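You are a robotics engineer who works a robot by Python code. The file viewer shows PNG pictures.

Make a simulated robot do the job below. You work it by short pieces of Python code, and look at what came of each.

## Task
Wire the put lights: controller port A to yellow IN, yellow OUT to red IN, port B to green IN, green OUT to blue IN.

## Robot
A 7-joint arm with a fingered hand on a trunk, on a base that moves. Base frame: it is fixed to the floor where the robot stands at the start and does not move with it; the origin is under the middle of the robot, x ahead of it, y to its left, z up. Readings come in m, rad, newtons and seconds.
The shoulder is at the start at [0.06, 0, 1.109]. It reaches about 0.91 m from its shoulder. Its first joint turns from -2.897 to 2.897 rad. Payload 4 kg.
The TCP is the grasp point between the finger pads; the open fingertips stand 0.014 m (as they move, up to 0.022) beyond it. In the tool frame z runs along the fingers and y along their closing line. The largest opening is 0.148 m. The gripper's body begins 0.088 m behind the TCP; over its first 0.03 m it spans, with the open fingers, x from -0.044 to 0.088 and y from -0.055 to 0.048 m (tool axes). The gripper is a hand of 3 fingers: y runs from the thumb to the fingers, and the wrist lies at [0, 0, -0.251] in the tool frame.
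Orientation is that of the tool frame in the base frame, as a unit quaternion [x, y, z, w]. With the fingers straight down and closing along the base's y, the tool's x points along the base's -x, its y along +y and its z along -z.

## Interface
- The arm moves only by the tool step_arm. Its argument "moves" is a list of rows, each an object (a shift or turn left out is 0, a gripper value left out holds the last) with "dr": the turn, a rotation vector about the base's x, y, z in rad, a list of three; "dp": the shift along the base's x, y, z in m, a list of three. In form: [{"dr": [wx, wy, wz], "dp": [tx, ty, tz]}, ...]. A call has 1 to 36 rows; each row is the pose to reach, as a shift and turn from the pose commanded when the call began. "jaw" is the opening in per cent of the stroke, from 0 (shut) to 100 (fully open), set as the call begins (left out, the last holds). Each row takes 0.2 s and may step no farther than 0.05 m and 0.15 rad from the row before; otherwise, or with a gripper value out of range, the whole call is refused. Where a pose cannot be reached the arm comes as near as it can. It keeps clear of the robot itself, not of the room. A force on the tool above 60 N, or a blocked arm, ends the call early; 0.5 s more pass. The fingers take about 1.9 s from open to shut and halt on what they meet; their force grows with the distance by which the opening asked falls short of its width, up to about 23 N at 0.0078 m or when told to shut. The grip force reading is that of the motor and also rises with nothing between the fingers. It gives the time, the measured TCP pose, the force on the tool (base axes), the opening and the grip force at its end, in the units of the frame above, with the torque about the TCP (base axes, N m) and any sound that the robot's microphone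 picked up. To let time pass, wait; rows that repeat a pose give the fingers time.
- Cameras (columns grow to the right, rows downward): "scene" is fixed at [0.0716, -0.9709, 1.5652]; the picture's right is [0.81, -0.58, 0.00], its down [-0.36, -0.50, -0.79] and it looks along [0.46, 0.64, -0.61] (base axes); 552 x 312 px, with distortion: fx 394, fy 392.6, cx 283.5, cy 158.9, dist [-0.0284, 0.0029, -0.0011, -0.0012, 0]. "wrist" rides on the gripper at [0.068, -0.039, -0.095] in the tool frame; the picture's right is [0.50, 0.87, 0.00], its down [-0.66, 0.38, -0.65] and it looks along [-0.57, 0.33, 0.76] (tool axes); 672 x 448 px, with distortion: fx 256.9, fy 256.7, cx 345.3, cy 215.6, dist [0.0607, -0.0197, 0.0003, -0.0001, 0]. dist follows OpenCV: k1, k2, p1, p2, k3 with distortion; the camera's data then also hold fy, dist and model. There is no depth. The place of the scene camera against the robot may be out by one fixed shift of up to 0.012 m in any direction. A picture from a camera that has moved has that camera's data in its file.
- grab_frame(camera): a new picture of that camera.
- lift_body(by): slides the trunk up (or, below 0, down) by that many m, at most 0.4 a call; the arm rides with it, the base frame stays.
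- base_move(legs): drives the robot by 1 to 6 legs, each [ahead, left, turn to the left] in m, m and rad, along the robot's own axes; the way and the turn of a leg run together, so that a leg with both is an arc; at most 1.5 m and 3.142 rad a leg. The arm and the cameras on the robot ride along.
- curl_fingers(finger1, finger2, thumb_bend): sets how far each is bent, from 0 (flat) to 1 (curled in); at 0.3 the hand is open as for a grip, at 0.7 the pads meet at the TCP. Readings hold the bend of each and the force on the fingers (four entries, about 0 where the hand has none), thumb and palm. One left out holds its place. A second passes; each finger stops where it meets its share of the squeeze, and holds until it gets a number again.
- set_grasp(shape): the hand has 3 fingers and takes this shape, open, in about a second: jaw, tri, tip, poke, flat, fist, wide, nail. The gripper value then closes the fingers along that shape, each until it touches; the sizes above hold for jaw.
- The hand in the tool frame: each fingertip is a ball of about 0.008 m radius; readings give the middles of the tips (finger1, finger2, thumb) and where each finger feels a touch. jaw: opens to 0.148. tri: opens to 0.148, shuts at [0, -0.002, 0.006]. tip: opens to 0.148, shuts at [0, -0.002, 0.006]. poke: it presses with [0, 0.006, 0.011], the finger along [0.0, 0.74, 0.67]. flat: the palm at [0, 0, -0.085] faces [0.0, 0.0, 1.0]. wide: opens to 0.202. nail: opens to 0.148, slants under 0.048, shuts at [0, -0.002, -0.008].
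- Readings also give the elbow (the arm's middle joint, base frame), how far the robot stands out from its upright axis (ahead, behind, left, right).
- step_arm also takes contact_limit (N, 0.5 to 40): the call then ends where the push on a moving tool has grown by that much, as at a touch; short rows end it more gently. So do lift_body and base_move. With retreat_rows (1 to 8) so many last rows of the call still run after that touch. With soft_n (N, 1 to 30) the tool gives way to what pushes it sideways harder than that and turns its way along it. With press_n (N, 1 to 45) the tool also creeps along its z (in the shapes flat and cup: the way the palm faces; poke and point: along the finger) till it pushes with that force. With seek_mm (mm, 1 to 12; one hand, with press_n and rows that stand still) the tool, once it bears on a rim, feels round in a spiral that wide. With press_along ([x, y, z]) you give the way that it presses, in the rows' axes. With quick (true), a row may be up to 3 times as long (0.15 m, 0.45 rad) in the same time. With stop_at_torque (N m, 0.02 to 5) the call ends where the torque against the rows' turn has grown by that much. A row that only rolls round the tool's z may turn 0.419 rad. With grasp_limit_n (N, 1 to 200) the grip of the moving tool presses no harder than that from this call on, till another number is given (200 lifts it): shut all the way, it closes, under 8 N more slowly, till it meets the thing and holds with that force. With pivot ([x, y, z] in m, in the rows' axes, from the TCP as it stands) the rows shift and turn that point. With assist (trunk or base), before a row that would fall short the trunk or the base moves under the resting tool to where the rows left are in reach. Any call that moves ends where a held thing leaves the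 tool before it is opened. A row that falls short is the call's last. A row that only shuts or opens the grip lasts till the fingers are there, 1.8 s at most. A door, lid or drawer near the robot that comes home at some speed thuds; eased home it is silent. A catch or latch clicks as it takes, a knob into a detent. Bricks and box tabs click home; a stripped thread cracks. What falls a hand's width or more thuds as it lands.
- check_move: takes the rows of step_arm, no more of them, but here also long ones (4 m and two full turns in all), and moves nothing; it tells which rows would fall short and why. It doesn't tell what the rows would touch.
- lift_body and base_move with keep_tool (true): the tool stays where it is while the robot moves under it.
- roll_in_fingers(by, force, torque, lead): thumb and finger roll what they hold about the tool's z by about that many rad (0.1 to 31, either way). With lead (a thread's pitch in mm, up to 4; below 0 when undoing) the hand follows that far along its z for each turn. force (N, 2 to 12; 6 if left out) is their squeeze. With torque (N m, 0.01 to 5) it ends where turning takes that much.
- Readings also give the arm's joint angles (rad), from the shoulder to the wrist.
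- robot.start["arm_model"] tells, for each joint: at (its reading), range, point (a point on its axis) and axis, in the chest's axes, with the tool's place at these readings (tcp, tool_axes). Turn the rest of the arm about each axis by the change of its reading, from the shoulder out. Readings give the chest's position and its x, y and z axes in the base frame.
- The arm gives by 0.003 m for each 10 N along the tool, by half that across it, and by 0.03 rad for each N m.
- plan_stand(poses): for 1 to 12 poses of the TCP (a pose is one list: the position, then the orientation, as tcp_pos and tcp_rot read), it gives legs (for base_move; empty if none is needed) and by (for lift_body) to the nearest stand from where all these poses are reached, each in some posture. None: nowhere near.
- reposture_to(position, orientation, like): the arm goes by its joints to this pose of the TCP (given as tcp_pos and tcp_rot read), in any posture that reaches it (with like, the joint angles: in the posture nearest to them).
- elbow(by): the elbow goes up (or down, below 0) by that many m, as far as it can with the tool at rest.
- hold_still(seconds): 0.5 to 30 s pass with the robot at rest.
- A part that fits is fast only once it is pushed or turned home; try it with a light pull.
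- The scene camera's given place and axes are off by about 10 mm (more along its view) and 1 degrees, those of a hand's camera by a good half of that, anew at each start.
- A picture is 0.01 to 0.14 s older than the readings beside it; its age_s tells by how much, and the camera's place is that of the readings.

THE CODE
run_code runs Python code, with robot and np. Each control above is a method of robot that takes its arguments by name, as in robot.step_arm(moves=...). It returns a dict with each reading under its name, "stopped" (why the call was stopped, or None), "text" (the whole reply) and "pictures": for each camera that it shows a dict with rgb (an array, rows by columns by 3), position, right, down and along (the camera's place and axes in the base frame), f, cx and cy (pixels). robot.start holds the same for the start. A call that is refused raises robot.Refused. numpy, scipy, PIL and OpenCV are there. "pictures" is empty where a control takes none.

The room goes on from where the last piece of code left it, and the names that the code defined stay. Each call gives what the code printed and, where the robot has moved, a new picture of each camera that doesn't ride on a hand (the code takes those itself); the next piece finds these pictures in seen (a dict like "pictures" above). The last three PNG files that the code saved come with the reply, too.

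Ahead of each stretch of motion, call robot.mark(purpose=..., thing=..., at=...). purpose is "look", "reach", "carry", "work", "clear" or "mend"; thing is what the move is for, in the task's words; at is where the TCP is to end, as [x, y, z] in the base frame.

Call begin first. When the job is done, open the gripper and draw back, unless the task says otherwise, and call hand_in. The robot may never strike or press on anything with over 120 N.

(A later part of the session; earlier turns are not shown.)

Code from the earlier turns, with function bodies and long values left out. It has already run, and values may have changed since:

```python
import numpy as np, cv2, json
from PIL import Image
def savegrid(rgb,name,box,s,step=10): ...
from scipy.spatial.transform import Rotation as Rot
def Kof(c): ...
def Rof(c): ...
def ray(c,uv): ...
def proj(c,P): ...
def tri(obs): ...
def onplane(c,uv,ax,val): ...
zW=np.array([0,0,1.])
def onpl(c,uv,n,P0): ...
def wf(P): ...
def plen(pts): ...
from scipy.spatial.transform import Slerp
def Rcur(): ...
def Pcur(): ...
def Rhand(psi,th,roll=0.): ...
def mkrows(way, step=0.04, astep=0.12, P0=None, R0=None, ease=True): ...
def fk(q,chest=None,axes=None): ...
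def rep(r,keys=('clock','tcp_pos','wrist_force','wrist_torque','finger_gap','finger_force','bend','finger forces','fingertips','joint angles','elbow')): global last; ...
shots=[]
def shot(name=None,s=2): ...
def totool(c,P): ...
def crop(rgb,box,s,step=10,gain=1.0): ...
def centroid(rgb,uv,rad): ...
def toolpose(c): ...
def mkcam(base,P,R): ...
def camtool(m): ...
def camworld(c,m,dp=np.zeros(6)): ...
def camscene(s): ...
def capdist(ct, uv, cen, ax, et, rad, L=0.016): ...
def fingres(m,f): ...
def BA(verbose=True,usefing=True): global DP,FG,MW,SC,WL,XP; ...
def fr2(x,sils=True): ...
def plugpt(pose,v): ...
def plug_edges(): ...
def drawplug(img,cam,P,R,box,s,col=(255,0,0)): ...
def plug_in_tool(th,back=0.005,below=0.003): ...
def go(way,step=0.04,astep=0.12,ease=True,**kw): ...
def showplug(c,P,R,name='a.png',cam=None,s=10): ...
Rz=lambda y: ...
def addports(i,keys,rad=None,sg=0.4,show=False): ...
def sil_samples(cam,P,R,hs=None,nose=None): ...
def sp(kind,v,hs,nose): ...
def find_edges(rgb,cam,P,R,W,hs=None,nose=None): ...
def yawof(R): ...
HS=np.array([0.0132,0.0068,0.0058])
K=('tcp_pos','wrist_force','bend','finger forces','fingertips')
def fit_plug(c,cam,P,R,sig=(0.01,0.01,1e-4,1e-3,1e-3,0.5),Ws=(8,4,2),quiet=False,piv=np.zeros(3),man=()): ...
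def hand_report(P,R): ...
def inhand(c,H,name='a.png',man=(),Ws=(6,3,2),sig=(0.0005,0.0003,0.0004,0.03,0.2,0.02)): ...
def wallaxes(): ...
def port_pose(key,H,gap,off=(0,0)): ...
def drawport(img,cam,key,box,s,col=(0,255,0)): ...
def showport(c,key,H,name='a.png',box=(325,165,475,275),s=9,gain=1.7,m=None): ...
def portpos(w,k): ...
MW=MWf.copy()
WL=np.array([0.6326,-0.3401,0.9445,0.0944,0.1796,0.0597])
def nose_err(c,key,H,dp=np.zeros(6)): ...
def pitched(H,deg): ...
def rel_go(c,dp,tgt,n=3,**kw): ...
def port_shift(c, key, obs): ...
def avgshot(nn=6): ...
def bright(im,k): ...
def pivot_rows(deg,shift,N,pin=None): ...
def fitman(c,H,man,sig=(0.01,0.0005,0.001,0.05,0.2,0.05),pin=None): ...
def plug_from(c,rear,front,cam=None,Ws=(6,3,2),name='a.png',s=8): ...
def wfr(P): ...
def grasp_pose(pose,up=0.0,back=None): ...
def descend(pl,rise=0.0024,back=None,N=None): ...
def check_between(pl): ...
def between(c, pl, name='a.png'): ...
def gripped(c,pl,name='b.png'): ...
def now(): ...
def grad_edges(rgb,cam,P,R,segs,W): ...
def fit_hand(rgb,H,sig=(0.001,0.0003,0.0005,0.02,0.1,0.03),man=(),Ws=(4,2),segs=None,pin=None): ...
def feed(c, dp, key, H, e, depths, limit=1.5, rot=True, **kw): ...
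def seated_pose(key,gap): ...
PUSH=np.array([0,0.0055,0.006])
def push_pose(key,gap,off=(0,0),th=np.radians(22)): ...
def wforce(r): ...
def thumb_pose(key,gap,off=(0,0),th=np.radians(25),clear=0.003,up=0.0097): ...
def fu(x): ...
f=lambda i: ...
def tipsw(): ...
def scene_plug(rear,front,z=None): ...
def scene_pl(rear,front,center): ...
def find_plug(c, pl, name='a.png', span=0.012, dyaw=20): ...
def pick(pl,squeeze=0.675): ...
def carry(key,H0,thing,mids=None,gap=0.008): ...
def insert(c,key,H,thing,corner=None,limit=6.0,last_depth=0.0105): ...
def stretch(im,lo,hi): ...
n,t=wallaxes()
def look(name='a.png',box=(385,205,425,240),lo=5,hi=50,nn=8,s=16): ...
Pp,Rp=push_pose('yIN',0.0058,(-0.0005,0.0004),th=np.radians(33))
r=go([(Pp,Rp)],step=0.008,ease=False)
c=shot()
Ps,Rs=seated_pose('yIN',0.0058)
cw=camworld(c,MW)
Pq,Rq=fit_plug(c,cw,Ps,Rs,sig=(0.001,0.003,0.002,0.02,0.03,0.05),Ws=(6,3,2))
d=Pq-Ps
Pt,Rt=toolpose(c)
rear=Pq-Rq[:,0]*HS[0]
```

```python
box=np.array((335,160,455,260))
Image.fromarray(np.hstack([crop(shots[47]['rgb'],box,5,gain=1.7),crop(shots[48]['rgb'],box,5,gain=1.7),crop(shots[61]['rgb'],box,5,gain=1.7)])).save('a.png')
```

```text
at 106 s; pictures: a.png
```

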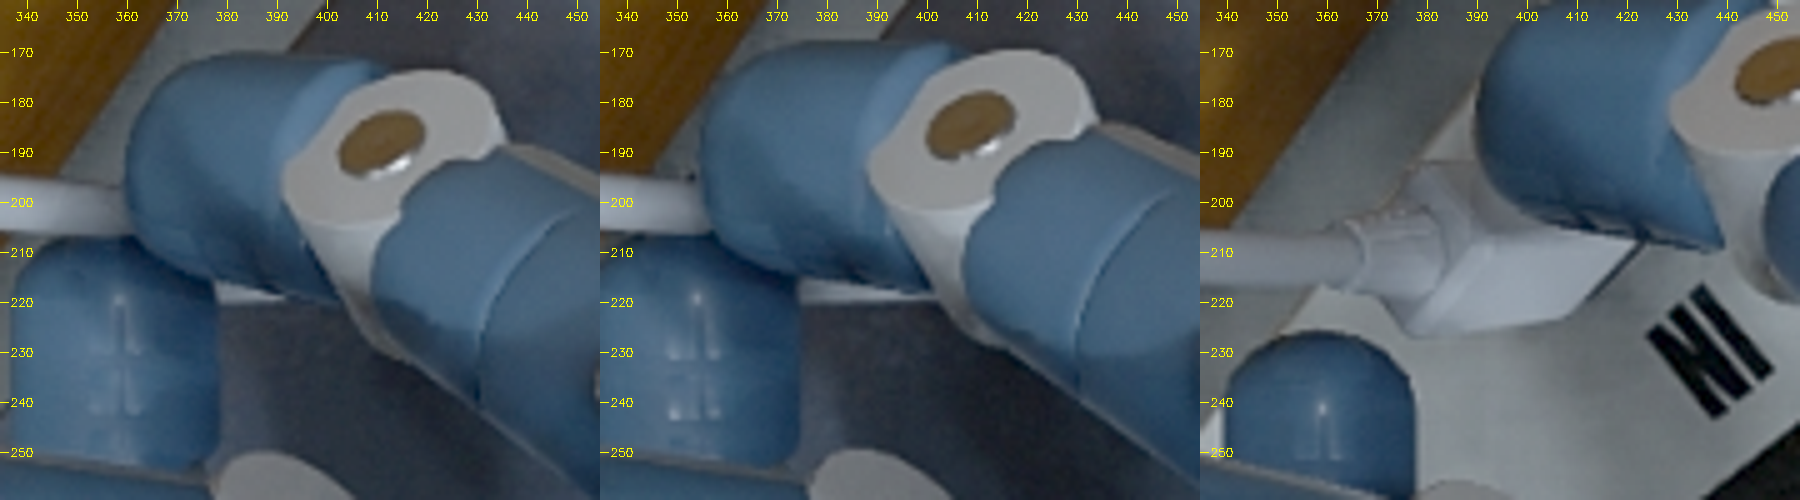

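```python
r=rep(robot.step_arm(moves=[{'dp':(-t*0.0021+zW*0.001).tolist()}]),K)
r=rep(robot.curl_fingers(finger1=0.71,finger2=0.71),K); wforce(r); tipsw()
c=shot()
rows=[{'dp':(n*d).tolist()} for d in (0.003,0.006,0.009,0.012)]
r=rep(robot.step_arm(moves=rows,contact_limit=18),K); wforce(r); tipsw()
c=shot()
Image.fromarray(np.hstack([crop(shots[48]['rgb'],box,5,gain=1.7),crop(shots[-2]['rgb'],box,5,gain=1.7),crop(shots[-1]['rgb'],box,5,gain=1.7)])).save('a.png')
```

```text
stopped: None
  tcp_pos [0.6024, -0.1297, 0.9477]
  wrist_force [-0.1, 0.2, 0.3]
  bend [0.62, 0.62, 1.0]
  finger forces [0.1, 0.0, 0.0, 0.1, 0.0, 0.1]
  fingertips [[0.0207, 0.0115, 0.0061], [-0.0199, 0.0106, 0.0064], [0.0006, 0.0287, -0.0384]]
  > joints allow a turn about the tool's z of: [2.269, -4.014]
  wrist(wall frame) [-0.1662  0.1742  1.1596] elbow [-0.4115  0.0981  1.3595]
stopped: None
  tcp_pos [0.6019, -0.1302, 0.9481]
  wrist_force [-2.1, 1.2, 0.4]
  bend [0.7, 0.69, 1.0]
  finger forces [10.3, 9.9, 0.1, 0.0, 0.1, 0.0]
  fingertips [[0.0083, 0.0025, 0.006], [-0.0088, 0.0042, 0.0066], [0.0006, 0.0287, -0.0384]]
  > mean force: [0.03, 0.45, -0.2]
  > touch: [[0.0037, 0.0046, 0.0137], [-0.0041, 0.0051, 0.0126], -]
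  wrist(wall frame) [-0.1665  0.1734  1.1605] elbow [-0.4124  0.0978  1.3599]
  force n,t,z [-0.   0.5 -0.2]
tips mid [-0.0431  0.1771 -0.0001]
shot 62
stopped: None
  tcp_pos [0.6083, -0.1305, 0.9485]
  wrist_force [-15.0, 1.2, 3.0]
  bend [0.71, 0.71, 1.0]
  finger forces [14.3, 12.5, 0.0, 0.0, 0.1, 0.0]
  fingertips [[0.0093, -0.0014, 0.0034], [-0.0079, -0.001, 0.0039], [0.0, 0.0289, -0.0398]]
  > touch: [[0.006, 0.0032, 0.0102], [-0.0062, 0.0029, 0.0109], -]
  > joints allow a turn about the tool's z of: [2.269, -3.84]
  wrist(wall frame) [-0.1574  0.1725  1.1605] elbow [-0.4089  0.0833  1.347 ]
  force n,t,z [-15.   -0.2   3. ]
tips mid [-0.0418  0.1781  0.0003]
shot 63
at 110 s; pictures: scene, a.png
```

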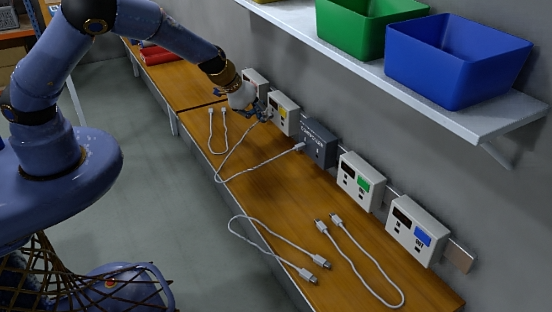

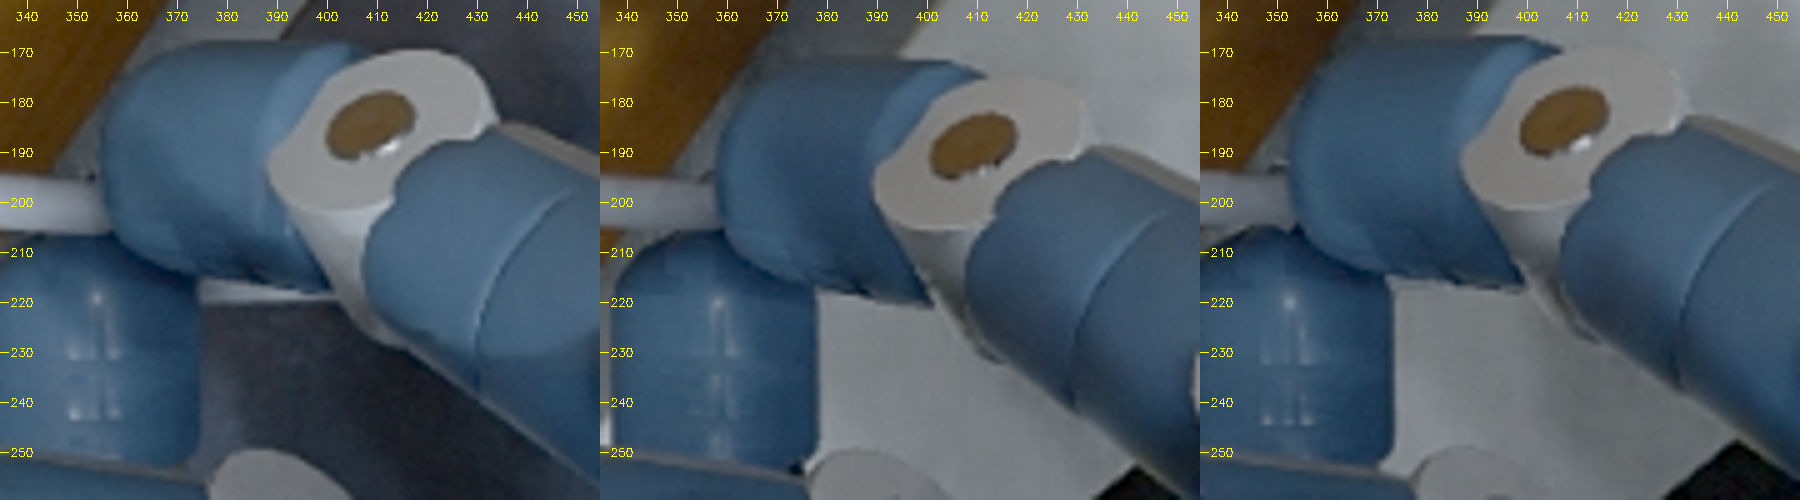

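```python
rows=[{'dp':(n*d).tolist()} for d in (0.003,0.006,0.009,0.012)]
r=rep(robot.step_arm(moves=rows,contact_limit=12),K); wforce(r); tipsw()
```

```text
stopped: stopped in row 4: the force on the tool changed by as much as was asked; the commanded pose now lies on the row's line, as far along as the tool got
  tcp_pos [0.613, -0.1318, 0.9497]
  wrist_force [-15.7, 1.5, 2.3]
  bend [0.72, 0.71, 1.0]
  finger forces [9.7, 9.3, 0.0, 0.1, 0.0, 0.1]
  fingertips [[0.0076, -0.0051, 0.0041], [-0.0092, -0.0025, 0.0039], [0.0, 0.0289, -0.0398]]
  > touch: [[0.0064, -0.0005, 0.008], [-0.0075, 0.0005, 0.0098], -]
  > joints allow a turn about the tool's z of: [2.269, -3.84]
  > stopped in row 4: the force on the tool changed by as much as was asked; the commanded pose now lies on the row's line, as far along as the tool got
  wrist(wall frame) [-0.1517  0.1725  1.1624] elbow [-0.4064  0.0806  1.3431]
  force n,t,z [-15.8   0.    2.3]
tips mid [-0.0402  0.1758  0.0006]
at 111 s; pictures: scene
```

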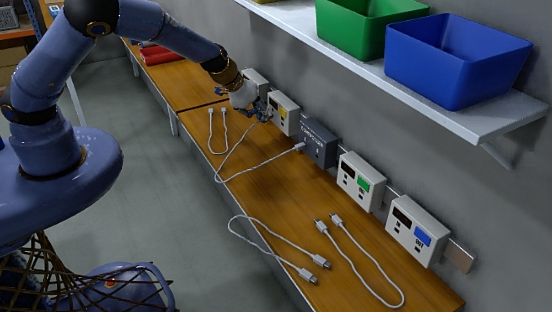

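```python
print(r['text'])
c=shot(); im=avgshot(8)
box2=np.array((300,130,500,300))
Image.fromarray(crop(im,box2,6,gain=1.7)).save('a.png')
sc=seen['scene']['rgb']; Image.fromarray(crop(sc,np.array((235,85,325,165)),12,gain=1.5)).save('b.png')
```

```text
clock: 111.2
tcp_pos: [0.613, -0.1318, 0.9497]
tcp_rot: [0.711, 0.647, 0.186, 0.205]
wrist_force: [-15.7, 1.5, 2.3]
wrist_torque: [0.01, 0.1, 0.0]
finger_gap: 0.0403
finger_force: 9.6
shape: fingers
bend: [0.72, 0.71, 1.0]
finger forces: [9.7, 9.3, 0.0, 0.1, 0.0, 0.1]
fingertips: [[0.0076, -0.0051, 0.0041], [-0.0092, -0.0025, 0.0039], [0.0, 0.0289, -0.0398]]
touch: [[0.0064, -0.0005, 0.008], [-0.0075, 0.0005, 0.0098], -]
joint angles: [-2.154, -0.745, -2.203, 1.911, -1.33, 0.443, 0.892]
elbow: [0.22, -0.185, 1.347]
joints allow a turn about the tool's z of: [2.269, -3.84]
trunk travel left (down, up): [-0.545, 0.045]
robot x, y, heading: [0.0002, -0.0019, -0.001]
stands out: [0.627, 0.285, 0.308, 0.262]
chest position: [-0.0002, -0.0, 1.1097]
chest axes: [[1.0, 0.0, 0.0016], [0.0, 1.0, -0.0002], [-0.0016, 0.0002, 1.0]]
stopped in row 4: the force on the tool changed by as much as was asked; the commanded pose now lies on the row's line, as far along as the tool got
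shot 64
frame diff 5.114722842261905
at 111 s; pictures: a.png, b.png
```

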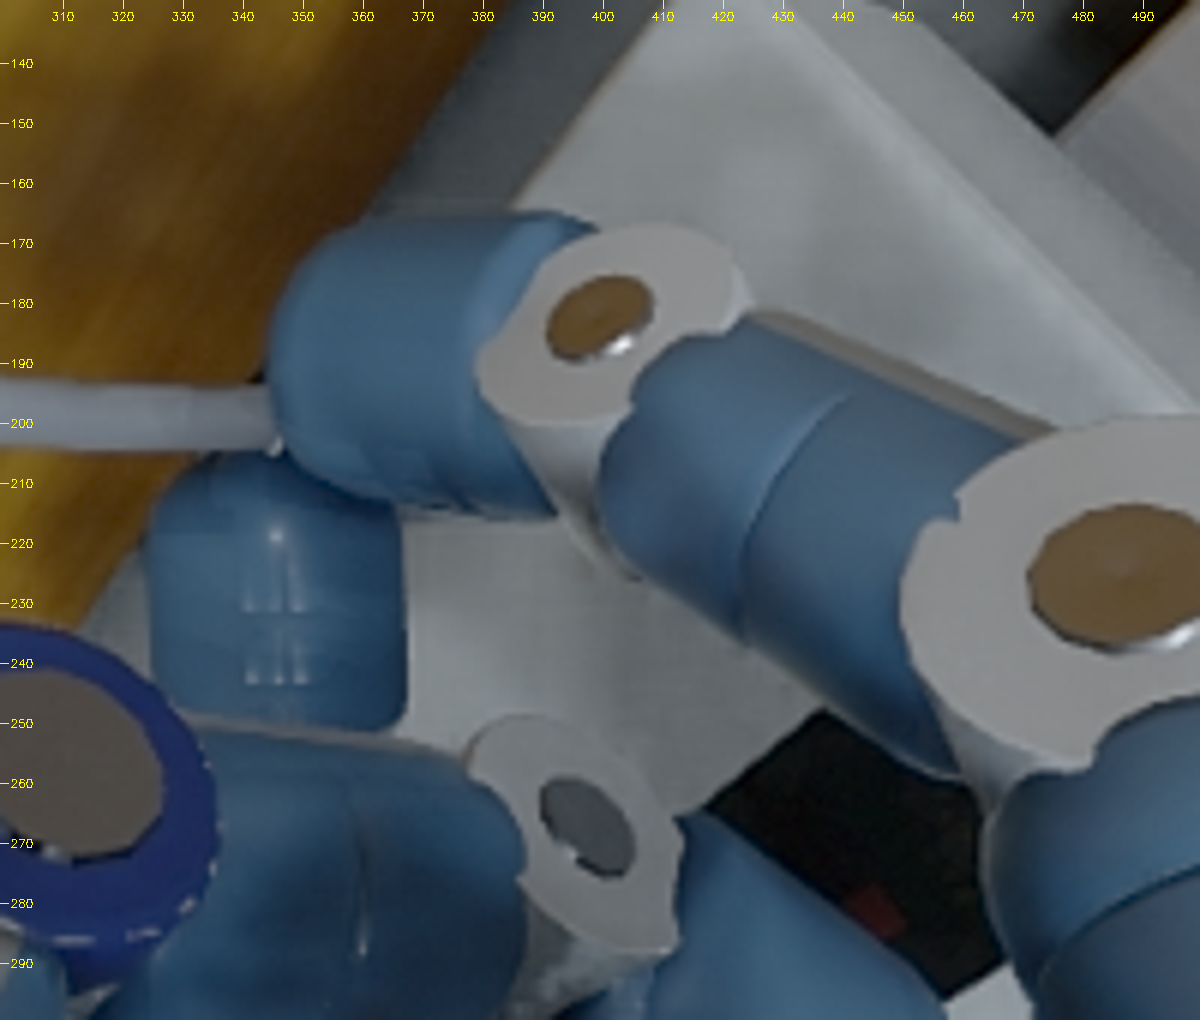

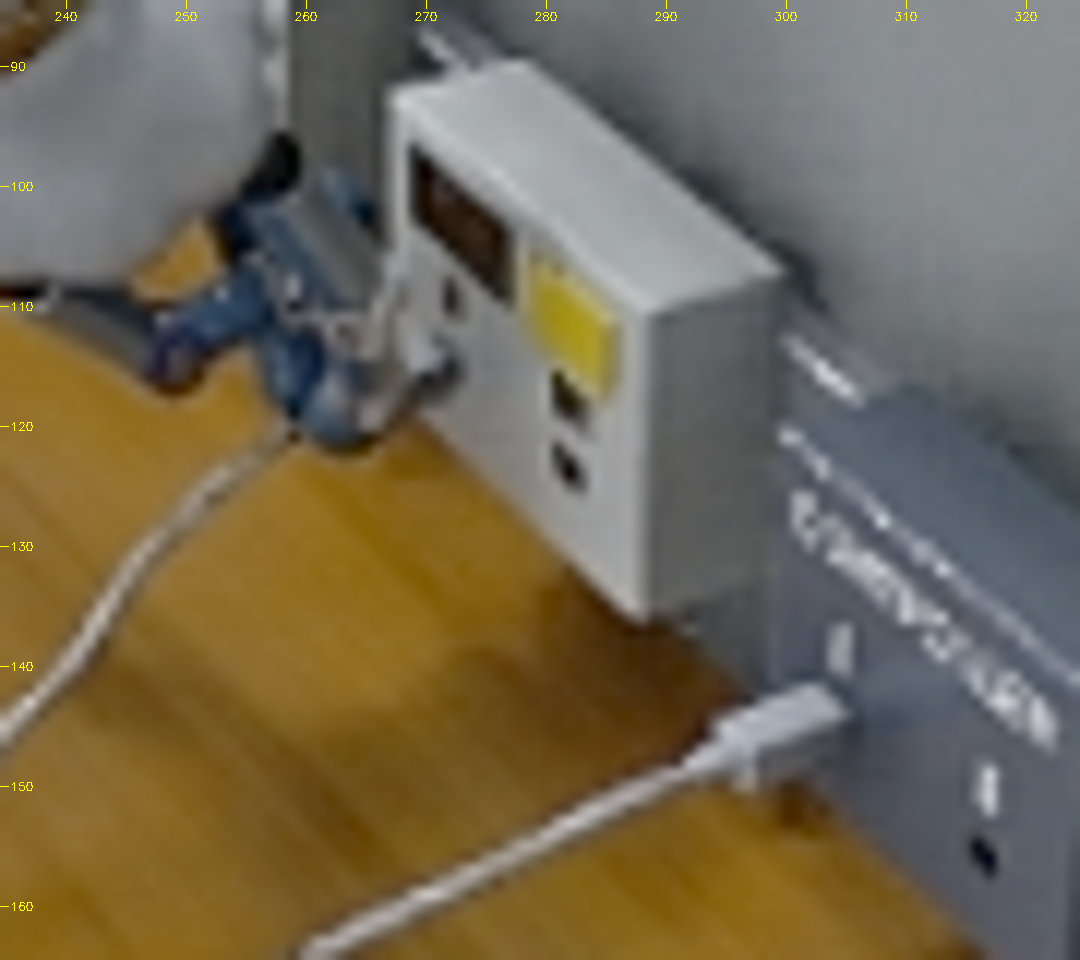

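```python
g=robot.grab_frame(camera='wrist'); print(g.keys()); print(g['text'][:600])
```

```text
dict_keys(['stopped', 'text', 'taken', 'pictures'])
taken
at 111 s; pictures: none, as the robot has not moved
```

```python
def load(r,key):
    f=wforce(r); F=f[0]*n+f[1]*t+f[2]*zW; P0,_=now(); rr=portpos(WL,key)+n*0.003-P0
    M=np.array(r['wrist_torque'])-np.cross(rr,F); print('  moment on the tool about the nose: about t %.3f, about z %.3f'%(M@t,M[2]),' torque',r['wrist_torque']); return f,M
d=(zW*0.0025+n*0.002).tolist()
r=rep(robot.step_arm(moves=[{'dp':d}]*3),K); load(r,'yIN'); tipsw()
```

```text
stopped: None
  tcp_pos [0.6134, -0.1314, 0.9508]
  wrist_force [-14.6, 1.3, 0.3]
  bend [0.71, 0.71, 1.0]
  finger forces [9.8, 9.1, 0.0, 0.1, 0.0, 0.0]
  fingertips [[0.0101, -0.0018, 0.0046], [-0.0065, -0.0004, 0.0042], [0.0005, 0.0266, -0.0407]]
  > mean force: [-14.93, 1.04, 0.53]
  > touch: [[0.0082, 0.0013, 0.0105], [-0.0051, 0.002, 0.0117], -]
  > joints allow a turn about the tool's z of: [2.443, -3.84]
  > heard: snap
  wrist(wall frame) [-0.1507  0.1736  1.1626] elbow [-0.4055  0.0818  1.3432]
  force n,t,z [-15.   -0.4   0.5]
  moment on the tool about the nose: about t 0.086, about z -0.001  torque [0.02, 0.16, 0.02]
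tips mid [-0.0359  0.1789  0.0021]
at 112 s; pictures: scene
```

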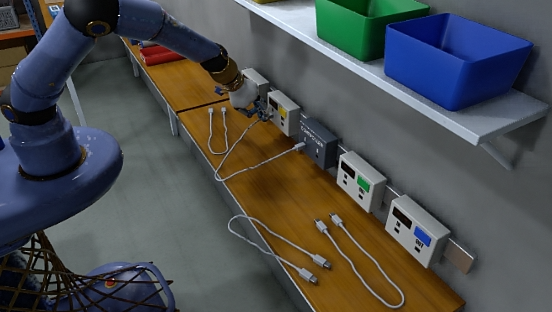

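```python
robot.mark(purpose='clear',thing='plug in yellow IN',at=(Pcur()-n*0.008).tolist())
r=rep(robot.step_arm(moves=[{'dp':(-n*0.006).tolist()},{'dp':(-n*0.0115).tolist()}]),K); wforce(r)
r=rep(robot.curl_fingers(finger1=0.61,finger2=0.61),K)
c=shot('w.png'); Ps,Rs=seated_pose('yIN',0.0); showplug(c,Ps,Rs,name='b.png',s=7)
```

```text
stopped: None
  tcp_pos [0.6081, -0.13, 0.9517]
  wrist_force [-2.3, 2.9, 0.9]
  bend [0.69, 0.69, 1.0]
  finger forces [6.5, 3.7, 0.0, 0.0, 0.0, 0.0]
  fingertips [[0.0091, 0.0025, 0.0062], [-0.0085, 0.0036, 0.0061], [0.0005, 0.0266, -0.0407]]
  > touch: [[0.005, 0.0057, 0.0138], [-0.0057, 0.0069, 0.0139], -]
  > joints allow a turn about the tool's z of: [2.269, -3.84]
  wrist(wall frame) [-0.1587  0.1741  1.1618] elbow [-0.4095  0.0848  1.349 ]
  force n,t,z [-2.6  2.7  0.9]
stopped: None
  tcp_pos [0.6085, -0.1315, 0.95]
  wrist_force [0.0, 0.3, 0.9]
  bend [0.6, 0.61, 1.0]
  finger forces [0.0, 0.1, 0.0, 0.0, 0.1, 0.0]
  fingertips [[0.0232, 0.0131, 0.0072], [-0.0214, 0.0123, 0.005], [-0.0001, 0.028, -0.039]]
  > mean force: [-1.29, 0.78, -0.07]
  wrist(wall frame) [-0.1579  0.1731  1.1612] elbow [-0.4089  0.0842  1.3484]
shot 65
at 114 s; pictures: scene, w.png, b.png
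```

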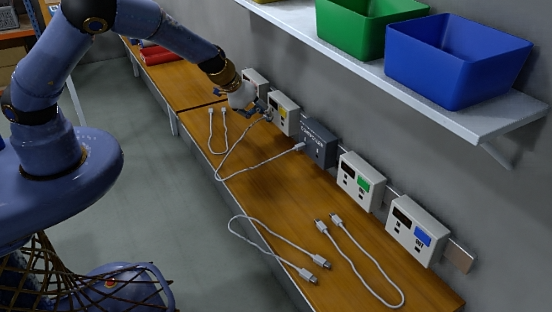

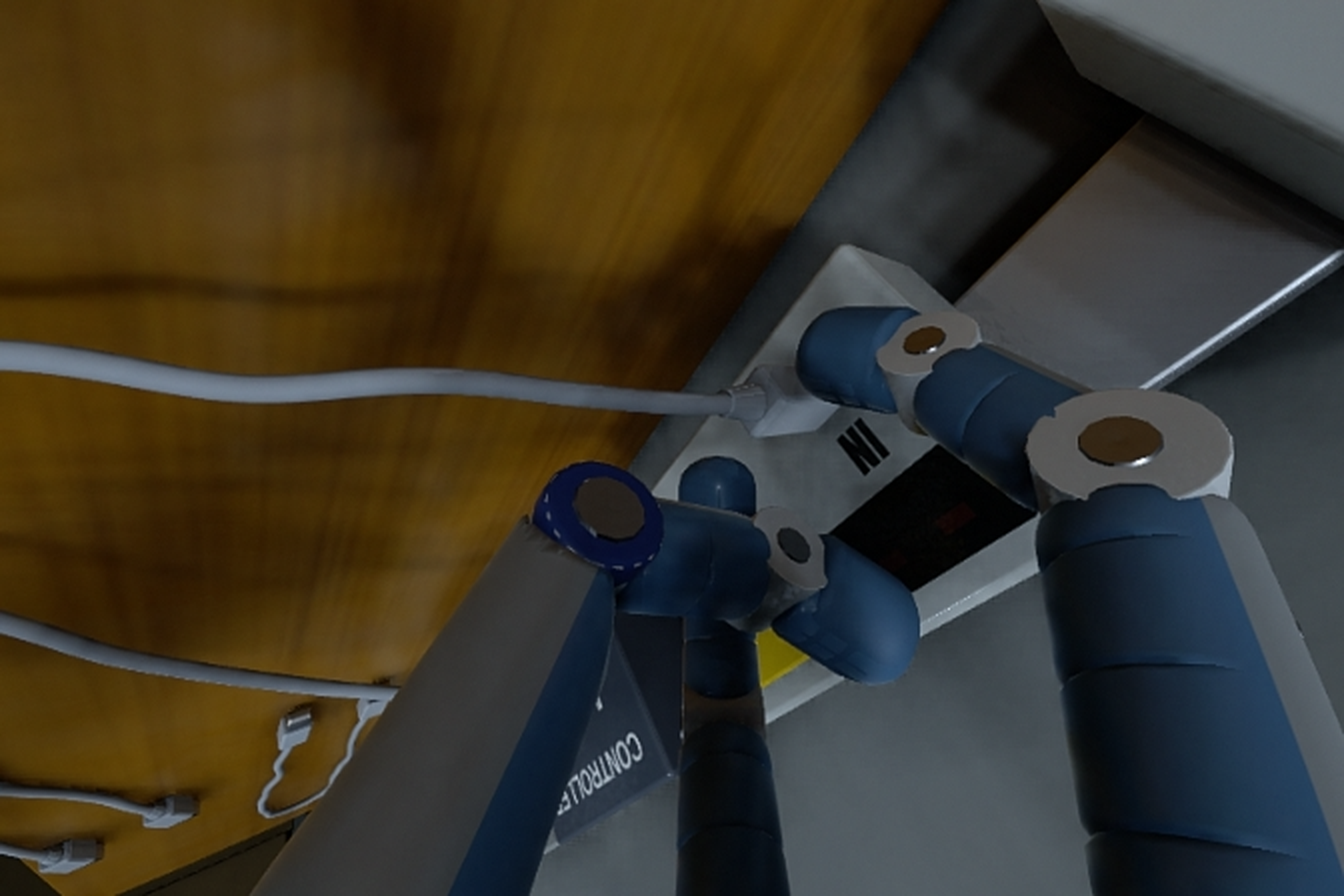

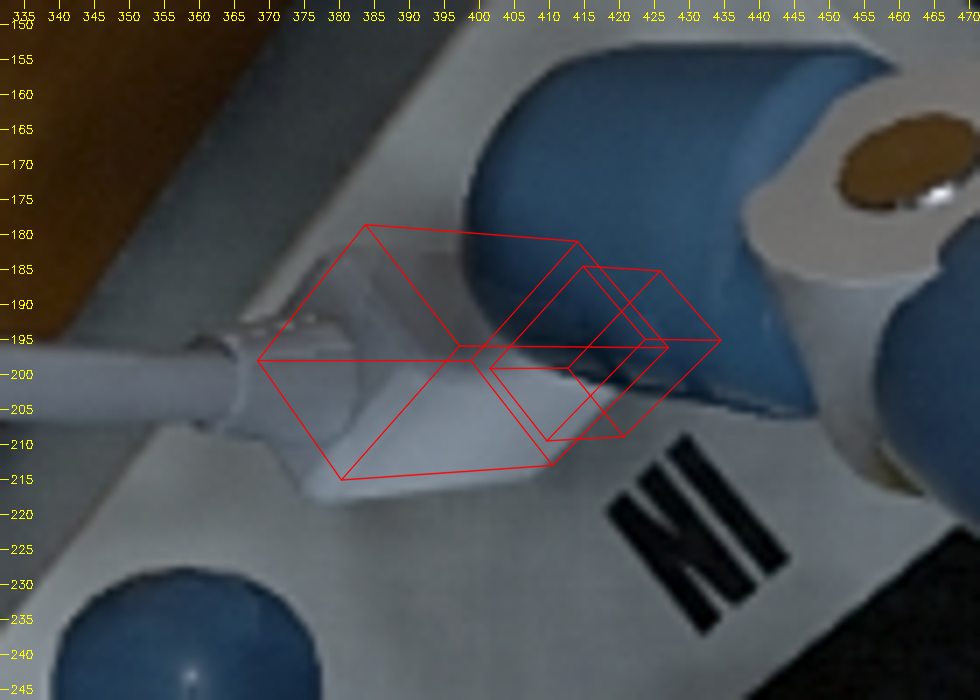

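```python
sc=seen['scene']['rgb']; Image.fromarray(crop(sc,np.array((190,85,290,185)),11,step=5,gain=1.3)).save('a.png')
```

```text
at 114 s; pictures: a.png
```

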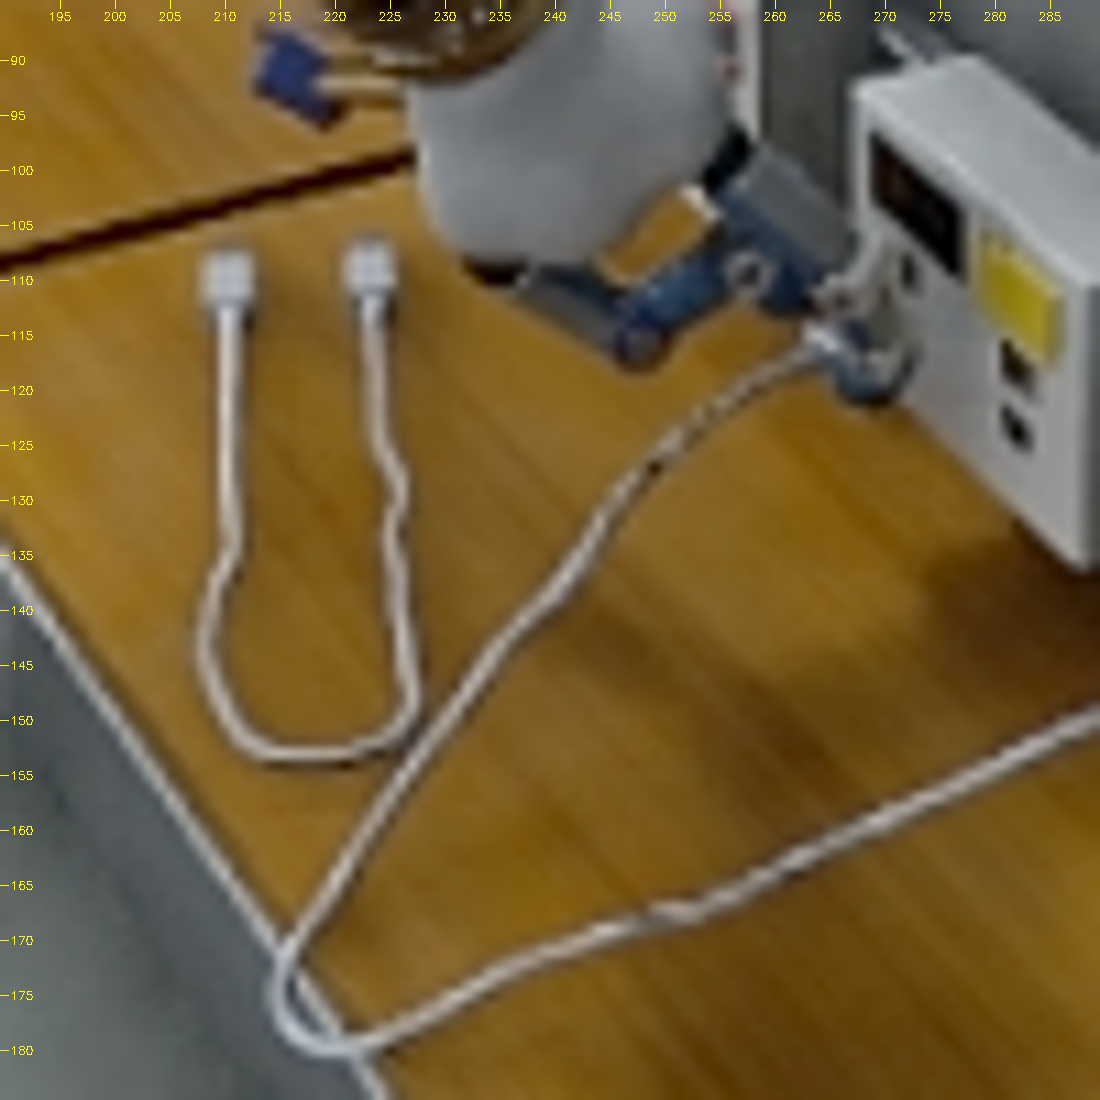

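```python
p1b=scene_pl((223.6,124),(223.2,108.7),(223.2,108.5)); p1a=scene_pl((210.5,130),(210.2,109.8),(210.2,109.6))
ct=camtool(MW)
nr=np.array([np.sin(np.radians(30)),-np.cos(np.radians(30)),0])  # normal of finger 1's plane, toward the camera
for nm,uv in (('PIP',(560,220)),('DIP',(463,170)),('tip',(418,175))):
    p=onpl(ct,uv,nr,nr*(0.009 if nm!='tip' else 0))-nr*(0.009 if nm!='tip' else 0); print(nm,p,np.hypot(p[0],p[1]))
print('cam on plane side',(ct['position']@nr))
for pl in (p1b,):
    Pg,Rg=grasp_pose(pl)
    for nm,p in (('PIP2',[-0.05,0.029,-0.04]),('DIP2',[-0.035,0.02,-0.008]),('base2',[-0.035,0.02,-0.09])):
        print(nm,wfr(Pg+Rg@np.array(p)))
```

```text
plug [0.6056 0.0994 0.8681 1.0783] 61.783217312346444 [-0.0679  0.4058  0.8701]
plug [0.5652 0.1183 0.8681 1.0984] 62.932780026407244 [-0.1099  0.4208  0.8701]
PIP [ 0.0461  0.0266 -0.0431] 0.05322797067986322
DIP [ 0.0367  0.0212 -0.0126] 0.04234009572639868
tip [0.0244 0.0141 0.0079] 0.02819204178709411
cam on plane side 0.0677331480301638
PIP2 [-0.025   0.3789  0.9218]
DIP2 [-0.037   0.3891  0.8889]
base2 [-0.0499  0.3583  0.9638]
at 114 s; pictures: none, as the robot has not moved
```

```python
def wpt(nn,tt,zz):
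    n,t=wallaxes(); p=portpos(WL,'A')+n*nn+t*tt; p[2]=zz; return p
P0,R0=now(); Pg,Rg=grasp_pose(p1b,up=0.028); sl=Slerp([0,1],Rot.from_matrix([R0,Rg]))
print(wfr(Pg))
way=[(P0+zW*0.026-n*0.010,sl(0.03).as_matrix()),(wpt(-0.075,0.27,0.965),sl(0.45).as_matrix()),(wpt(-0.078,0.37,0.925),sl(0.9).as_matrix()),(Pg,Rg)]
rows=mkrows(way,0.035,0.11,P0,R0); print(len(rows)); print(robot.check_move(moves=rows)['text'])
for rw in rows: print(np.round(wfr(P0+rw['dp']),3))
```

```text
[-0.075   0.3888  0.9014]
12
every row is in reach
fingertips at the last pose, as now bent (base frame): [[0.583, 0.107, 0.9], [0.621, 0.085, 0.9], [0.601, 0.092, 0.948]]
[-0.051  0.176  0.975]
[-0.056  0.18   0.976]
[-0.062  0.196  0.975]
[-0.068  0.221  0.972]
[-0.073  0.251  0.968]
[-0.076  0.276  0.964]
[-0.077  0.3    0.958]
[-0.078  0.323  0.95 ]
[-0.078  0.344  0.94 ]
[-0.078  0.363  0.93 ]
[-0.077  0.378  0.917]
[-0.075  0.389  0.901]
at 114 s; pictures: scene
```

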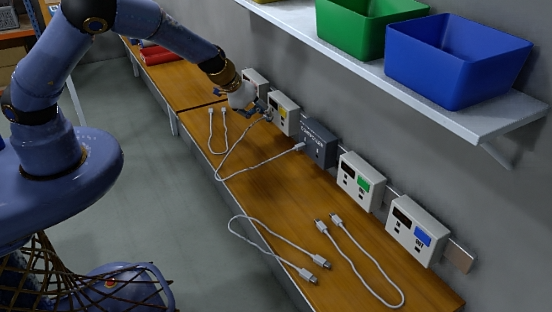

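```python
robot.mark(purpose='reach',thing='plug of the cable for yellow OUT',at=grasp_pose(p1b)[0].tolist())
r=go(way,step=0.035,astep=0.11)
c=shot('w.png'); p1b=find_plug(c,p1b)
```

```text
stopped: None
  clock 117.2
  tcp_pos [0.5966, 0.0836, 0.9003]
  wrist_force [0.0, -0.2, 0.2]
  wrist_torque [0.0, 0.0, -0.01]
  finger forces [0.1, 0.0, 0.0, 0.0, 0.0, 0.0]
  fingertips [[0.0212, 0.0117, 0.0057], [-0.0212, 0.0126, 0.0058], [-0.0011, 0.0289, -0.0376]]
  joint angles [-2.34, -1.213, -1.859, 1.702, -1.08, 0.859, -0.367]
  > joints allow a turn about the tool's z of: [4.014, -2.618]
  wrist(wall frame) [-0.0929  0.2919  1.1294] elbow [-0.3158  0.0719  1.2183]
  rows 12 off by mm [ 0.2683  1.219  -1.1305] deg [0.0135 0.1328 0.3426]
shot 66
edges 47 rms px 0.28 shift mm [-0.8203 -0.1187  0.0613] turn deg [ 0.0003 -0.0103  0.8898]
plug [0.5993 0.0911 0.8681 1.0939] yaw 62.67305847623059 [-0.0734  0.397   0.8682] moved from guess [-6.2832 -8.2789]
at 117 s; pictures: scene, w.png, a.png
```

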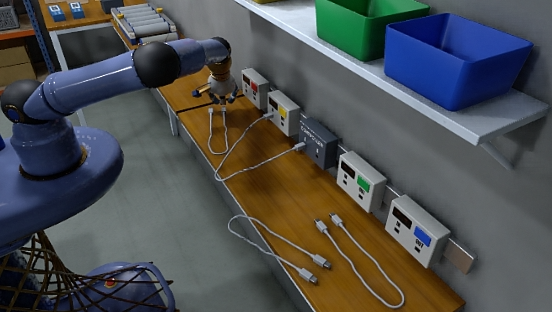

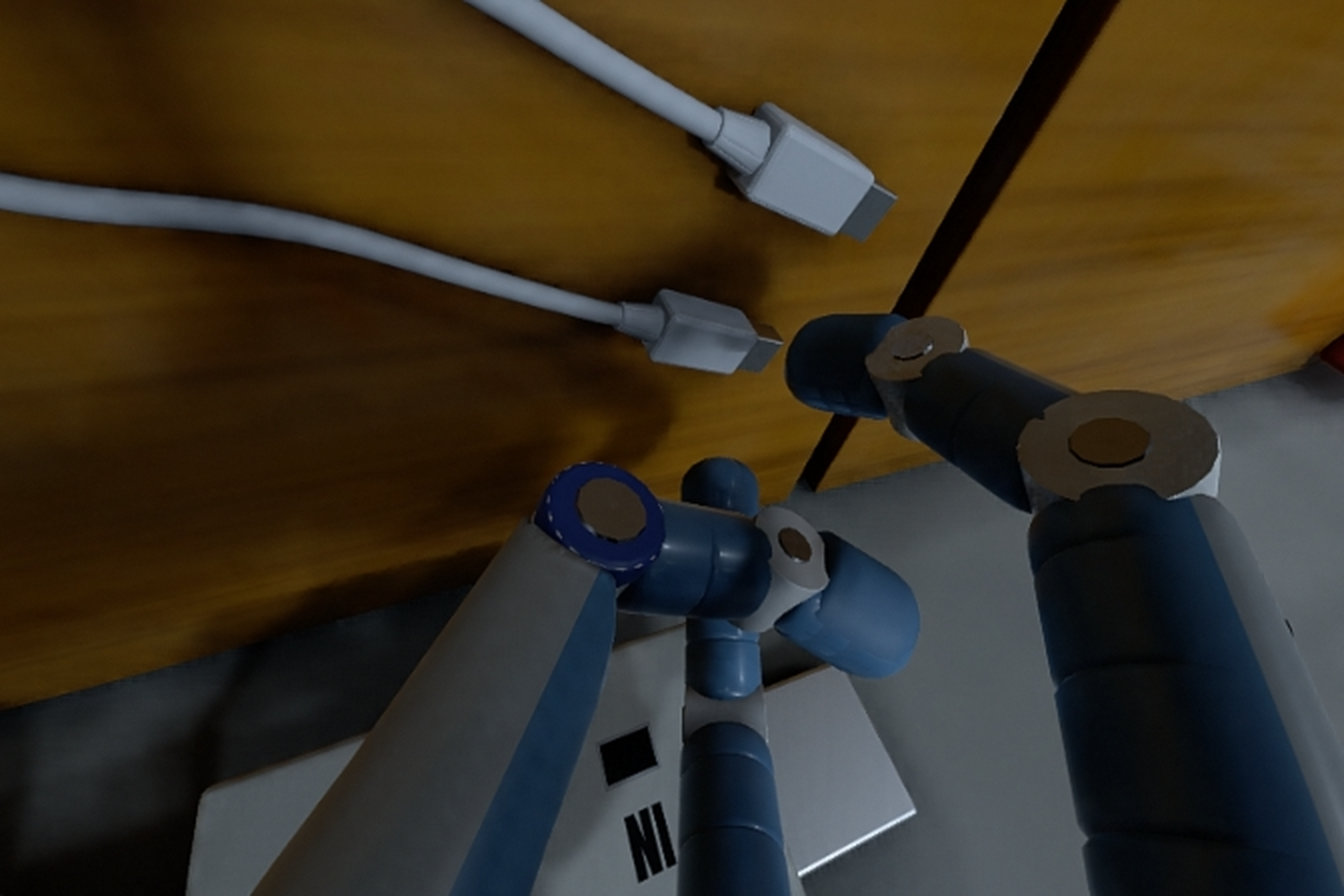

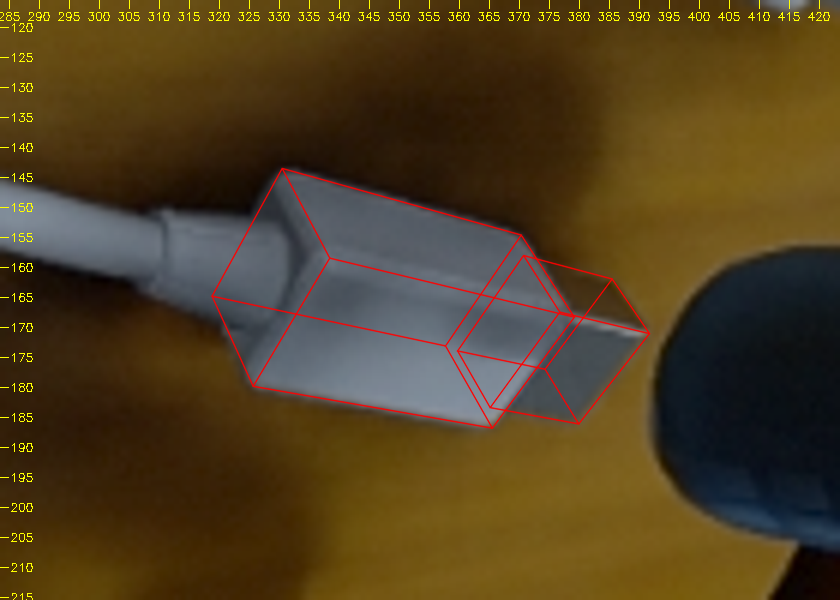

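```python
p1a=find_plug(c,p1a+np.array([-0.006,-0.008,0,0]),name=None)
H0=pick(p1b)
```

```text
edges 44 rms px 0.59 shift mm [-1.5302  0.2596  1.0034] turn deg [ 0.0257 -0.0058  0.166 ]
plug [0.5597 0.1106 0.8681 1.1013] yaw 63.0988272216797 [-0.1146  0.4125  0.8691] moved from guess [0.5725 0.2555]
stopped: stopped in row 12: the held thing left the tool; the commanded pose is now the measured one
  tcp_pos [0.591, 0.0745, 0.8728]
  wrist_force [-0.2, 0.0, -0.1]
  bend [0.61, 0.61, 1.0]
  finger forces [0.0, 0.0, 0.0, 0.0, 0.0, 0.0]
  fingertips [[0.0212, 0.0117, 0.0057], [-0.0214, 0.0122, 0.0061], [-0.0011, 0.0289, -0.0376]]
  > joints allow a turn about the tool's z of: [4.014, -2.618]
  > a touch in row 9; it went on from row 12
  > stopped in row 12: the held thing left the tool; the commanded pose is now the measured one
  wrist(wall frame) [-0.0982  0.2815  1.102 ] elbow [-0.3166  0.0642  1.2069]
at [0.5904 0.075  0.8737] off grasp mm [-0.4138  0.2086  0.2838]
shot 67
edges 37 rms px 0.35 shift mm [-0.1871  0.0923  0.6456] turn deg [ 0.0251 -0.2076  0.4972]
in hand: centre [-0.0007  0.0153  0.0117] pinch in plug [-0.0098  0.0009  0.0019] roll,pitch,yaw deg [-0.0141 -0.2165  0.6643]
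off [ 0.8732 -0.1725  0.    ]
stopped: None
  tcp_pos [0.5899, 0.0745, 0.8746]
  wrist_force [-0.2, 0.4, 3.0]
  bend [0.66, 0.67, 1.0]
  finger forces [8.4, 10.1, 0.0, 0.0, 0.0, 0.1]
  fingertips [[0.0145, 0.0054, 0.0062], [-0.0119, 0.0048, 0.006], [-0.0011, 0.0289, -0.0376]]
  > mean force: [0.59, 0.45, 1.97]
  > touch: [[0.0086, 0.0056, 0.0069], [-0.0079, 0.0043, 0.0082], -]
  wrist(wall frame) [-0.0987  0.2817  1.1029] elbow [-0.317   0.064   1.2073]
shot 68
res [ 0.1  0.4  0.6  0.8  0.9  0.2 -0.2 -0.2 -0.2 -0.1 -0.2 -0.1 -0.1 -0.1 -0.1 -0.1  0.  -0.1 -0.4 -0.   0.2 -0.3 -0.2  0.1  0.2 -0. ]
in hand: centre [0.0003 0.0115 0.0113] pinch in plug [-0.0063 -0.0008  0.003 ] roll,pitch,yaw deg [ 0.0091  0.0328 -4.4338]
nose corner px [406.3125 224.1818]
at 122 s; pictures: scene, a.png
```

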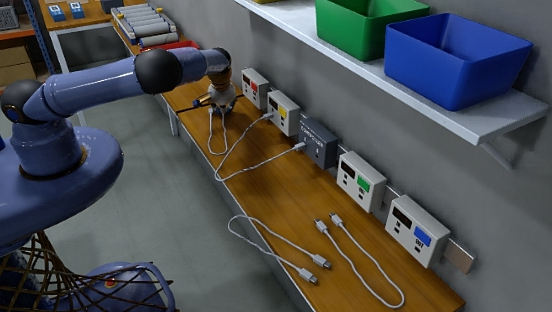

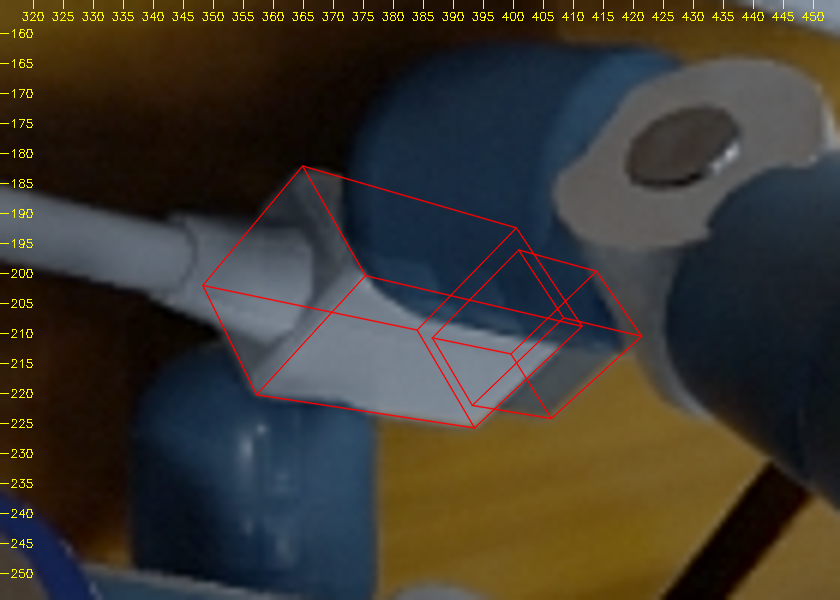

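```python
P0,R0=now()
mids=[(P0+zW*0.018-t*0.002,0.03),(wpt(-0.088,0.31,0.952),0.42),(wpt(-0.08,0.195,0.982),0.85),(wpt(-0.064,0.128,0.970),0.98)]
Hn=pitched((H0[0]+H0[1]@np.array([0.0015,0,0.001]),H0[1]),4.5)
Pp,Rp=port_pose('yOUT',Hn,0.008); print(wfr(Pp)); sl=Slerp([0,1],Rot.from_matrix([R0,Rp]))
rows=mkrows([(p,sl(f).as_matrix()) for p,f in mids]+[(Pp,Rp)],0.024,0.11,P0,R0); print(len(rows)); ck=robot.check_move(moves=rows)['text']; print(ck)
if ck.startswith('every row'):
    c,H,im=carry('yOUT',H0,'plug to yellow OUT',mids=mids)
```

```text
[-0.0491  0.1185  0.9503]
14
every row is in reach
fingertips at the last pose, as now bent (base frame): [[0.605, -0.176, 0.944], [0.603, -0.202, 0.944], [0.611, -0.19, 0.993]]
stopped: None
  clock 125.7
  tcp_pos [0.5967, -0.1894, 0.9477]
  wrist_force [0.5, -0.1, -0.7]
  wrist_torque [0.0, -0.01, 0.0]
  finger forces [8.6, 8.4, 0.0, 0.1, 0.1, 0.0]
  fingertips [[0.0096, 0.0073, 0.0048], [-0.0169, 0.0118, 0.0068], [-0.0011, 0.0289, -0.0376]]
  joint angles [-2.032, -0.927, -2.04, 1.665, -1.009, 0.817, 0.321]
  > touch: [[0.0044, 0.0074, 0.0057], [-0.0093, 0.0099, 0.0049], -]
  > joints allow a turn about the tool's z of: [2.967, -3.491]
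  wrist(wall frame) [-0.1104  0.1066  1.1848] elbow [-0.4061  0.0325  1.299 ]
  rows 14 off by mm [ 0.2133 -0.7407 -1.4633] deg [0.0599 0.2928 0.1391]
shot 69
frame diff 2.0392319036989797
res [-0.4 -0.   0.4  0.3 -0.8  0.9  0.6 -0.4 -0.6  1.1 -0.3 -0.3]
in hand: centre [-0.0003  0.014   0.0074] pinch in plug [-0.007  -0.0004 -0.0012] roll,pitch,yaw deg [ 0.2529 -2.7879 -5.2793]
nose corner px [410.6405 233.4216]
nose - port (n,t,z) mm [-8.6657 -1.3944  0.8877]  plug roll,pitch,yaw deg [ 0.3854  1.964  -0.6929]
at 126 s; pictures: scene, w.png, a.png
```

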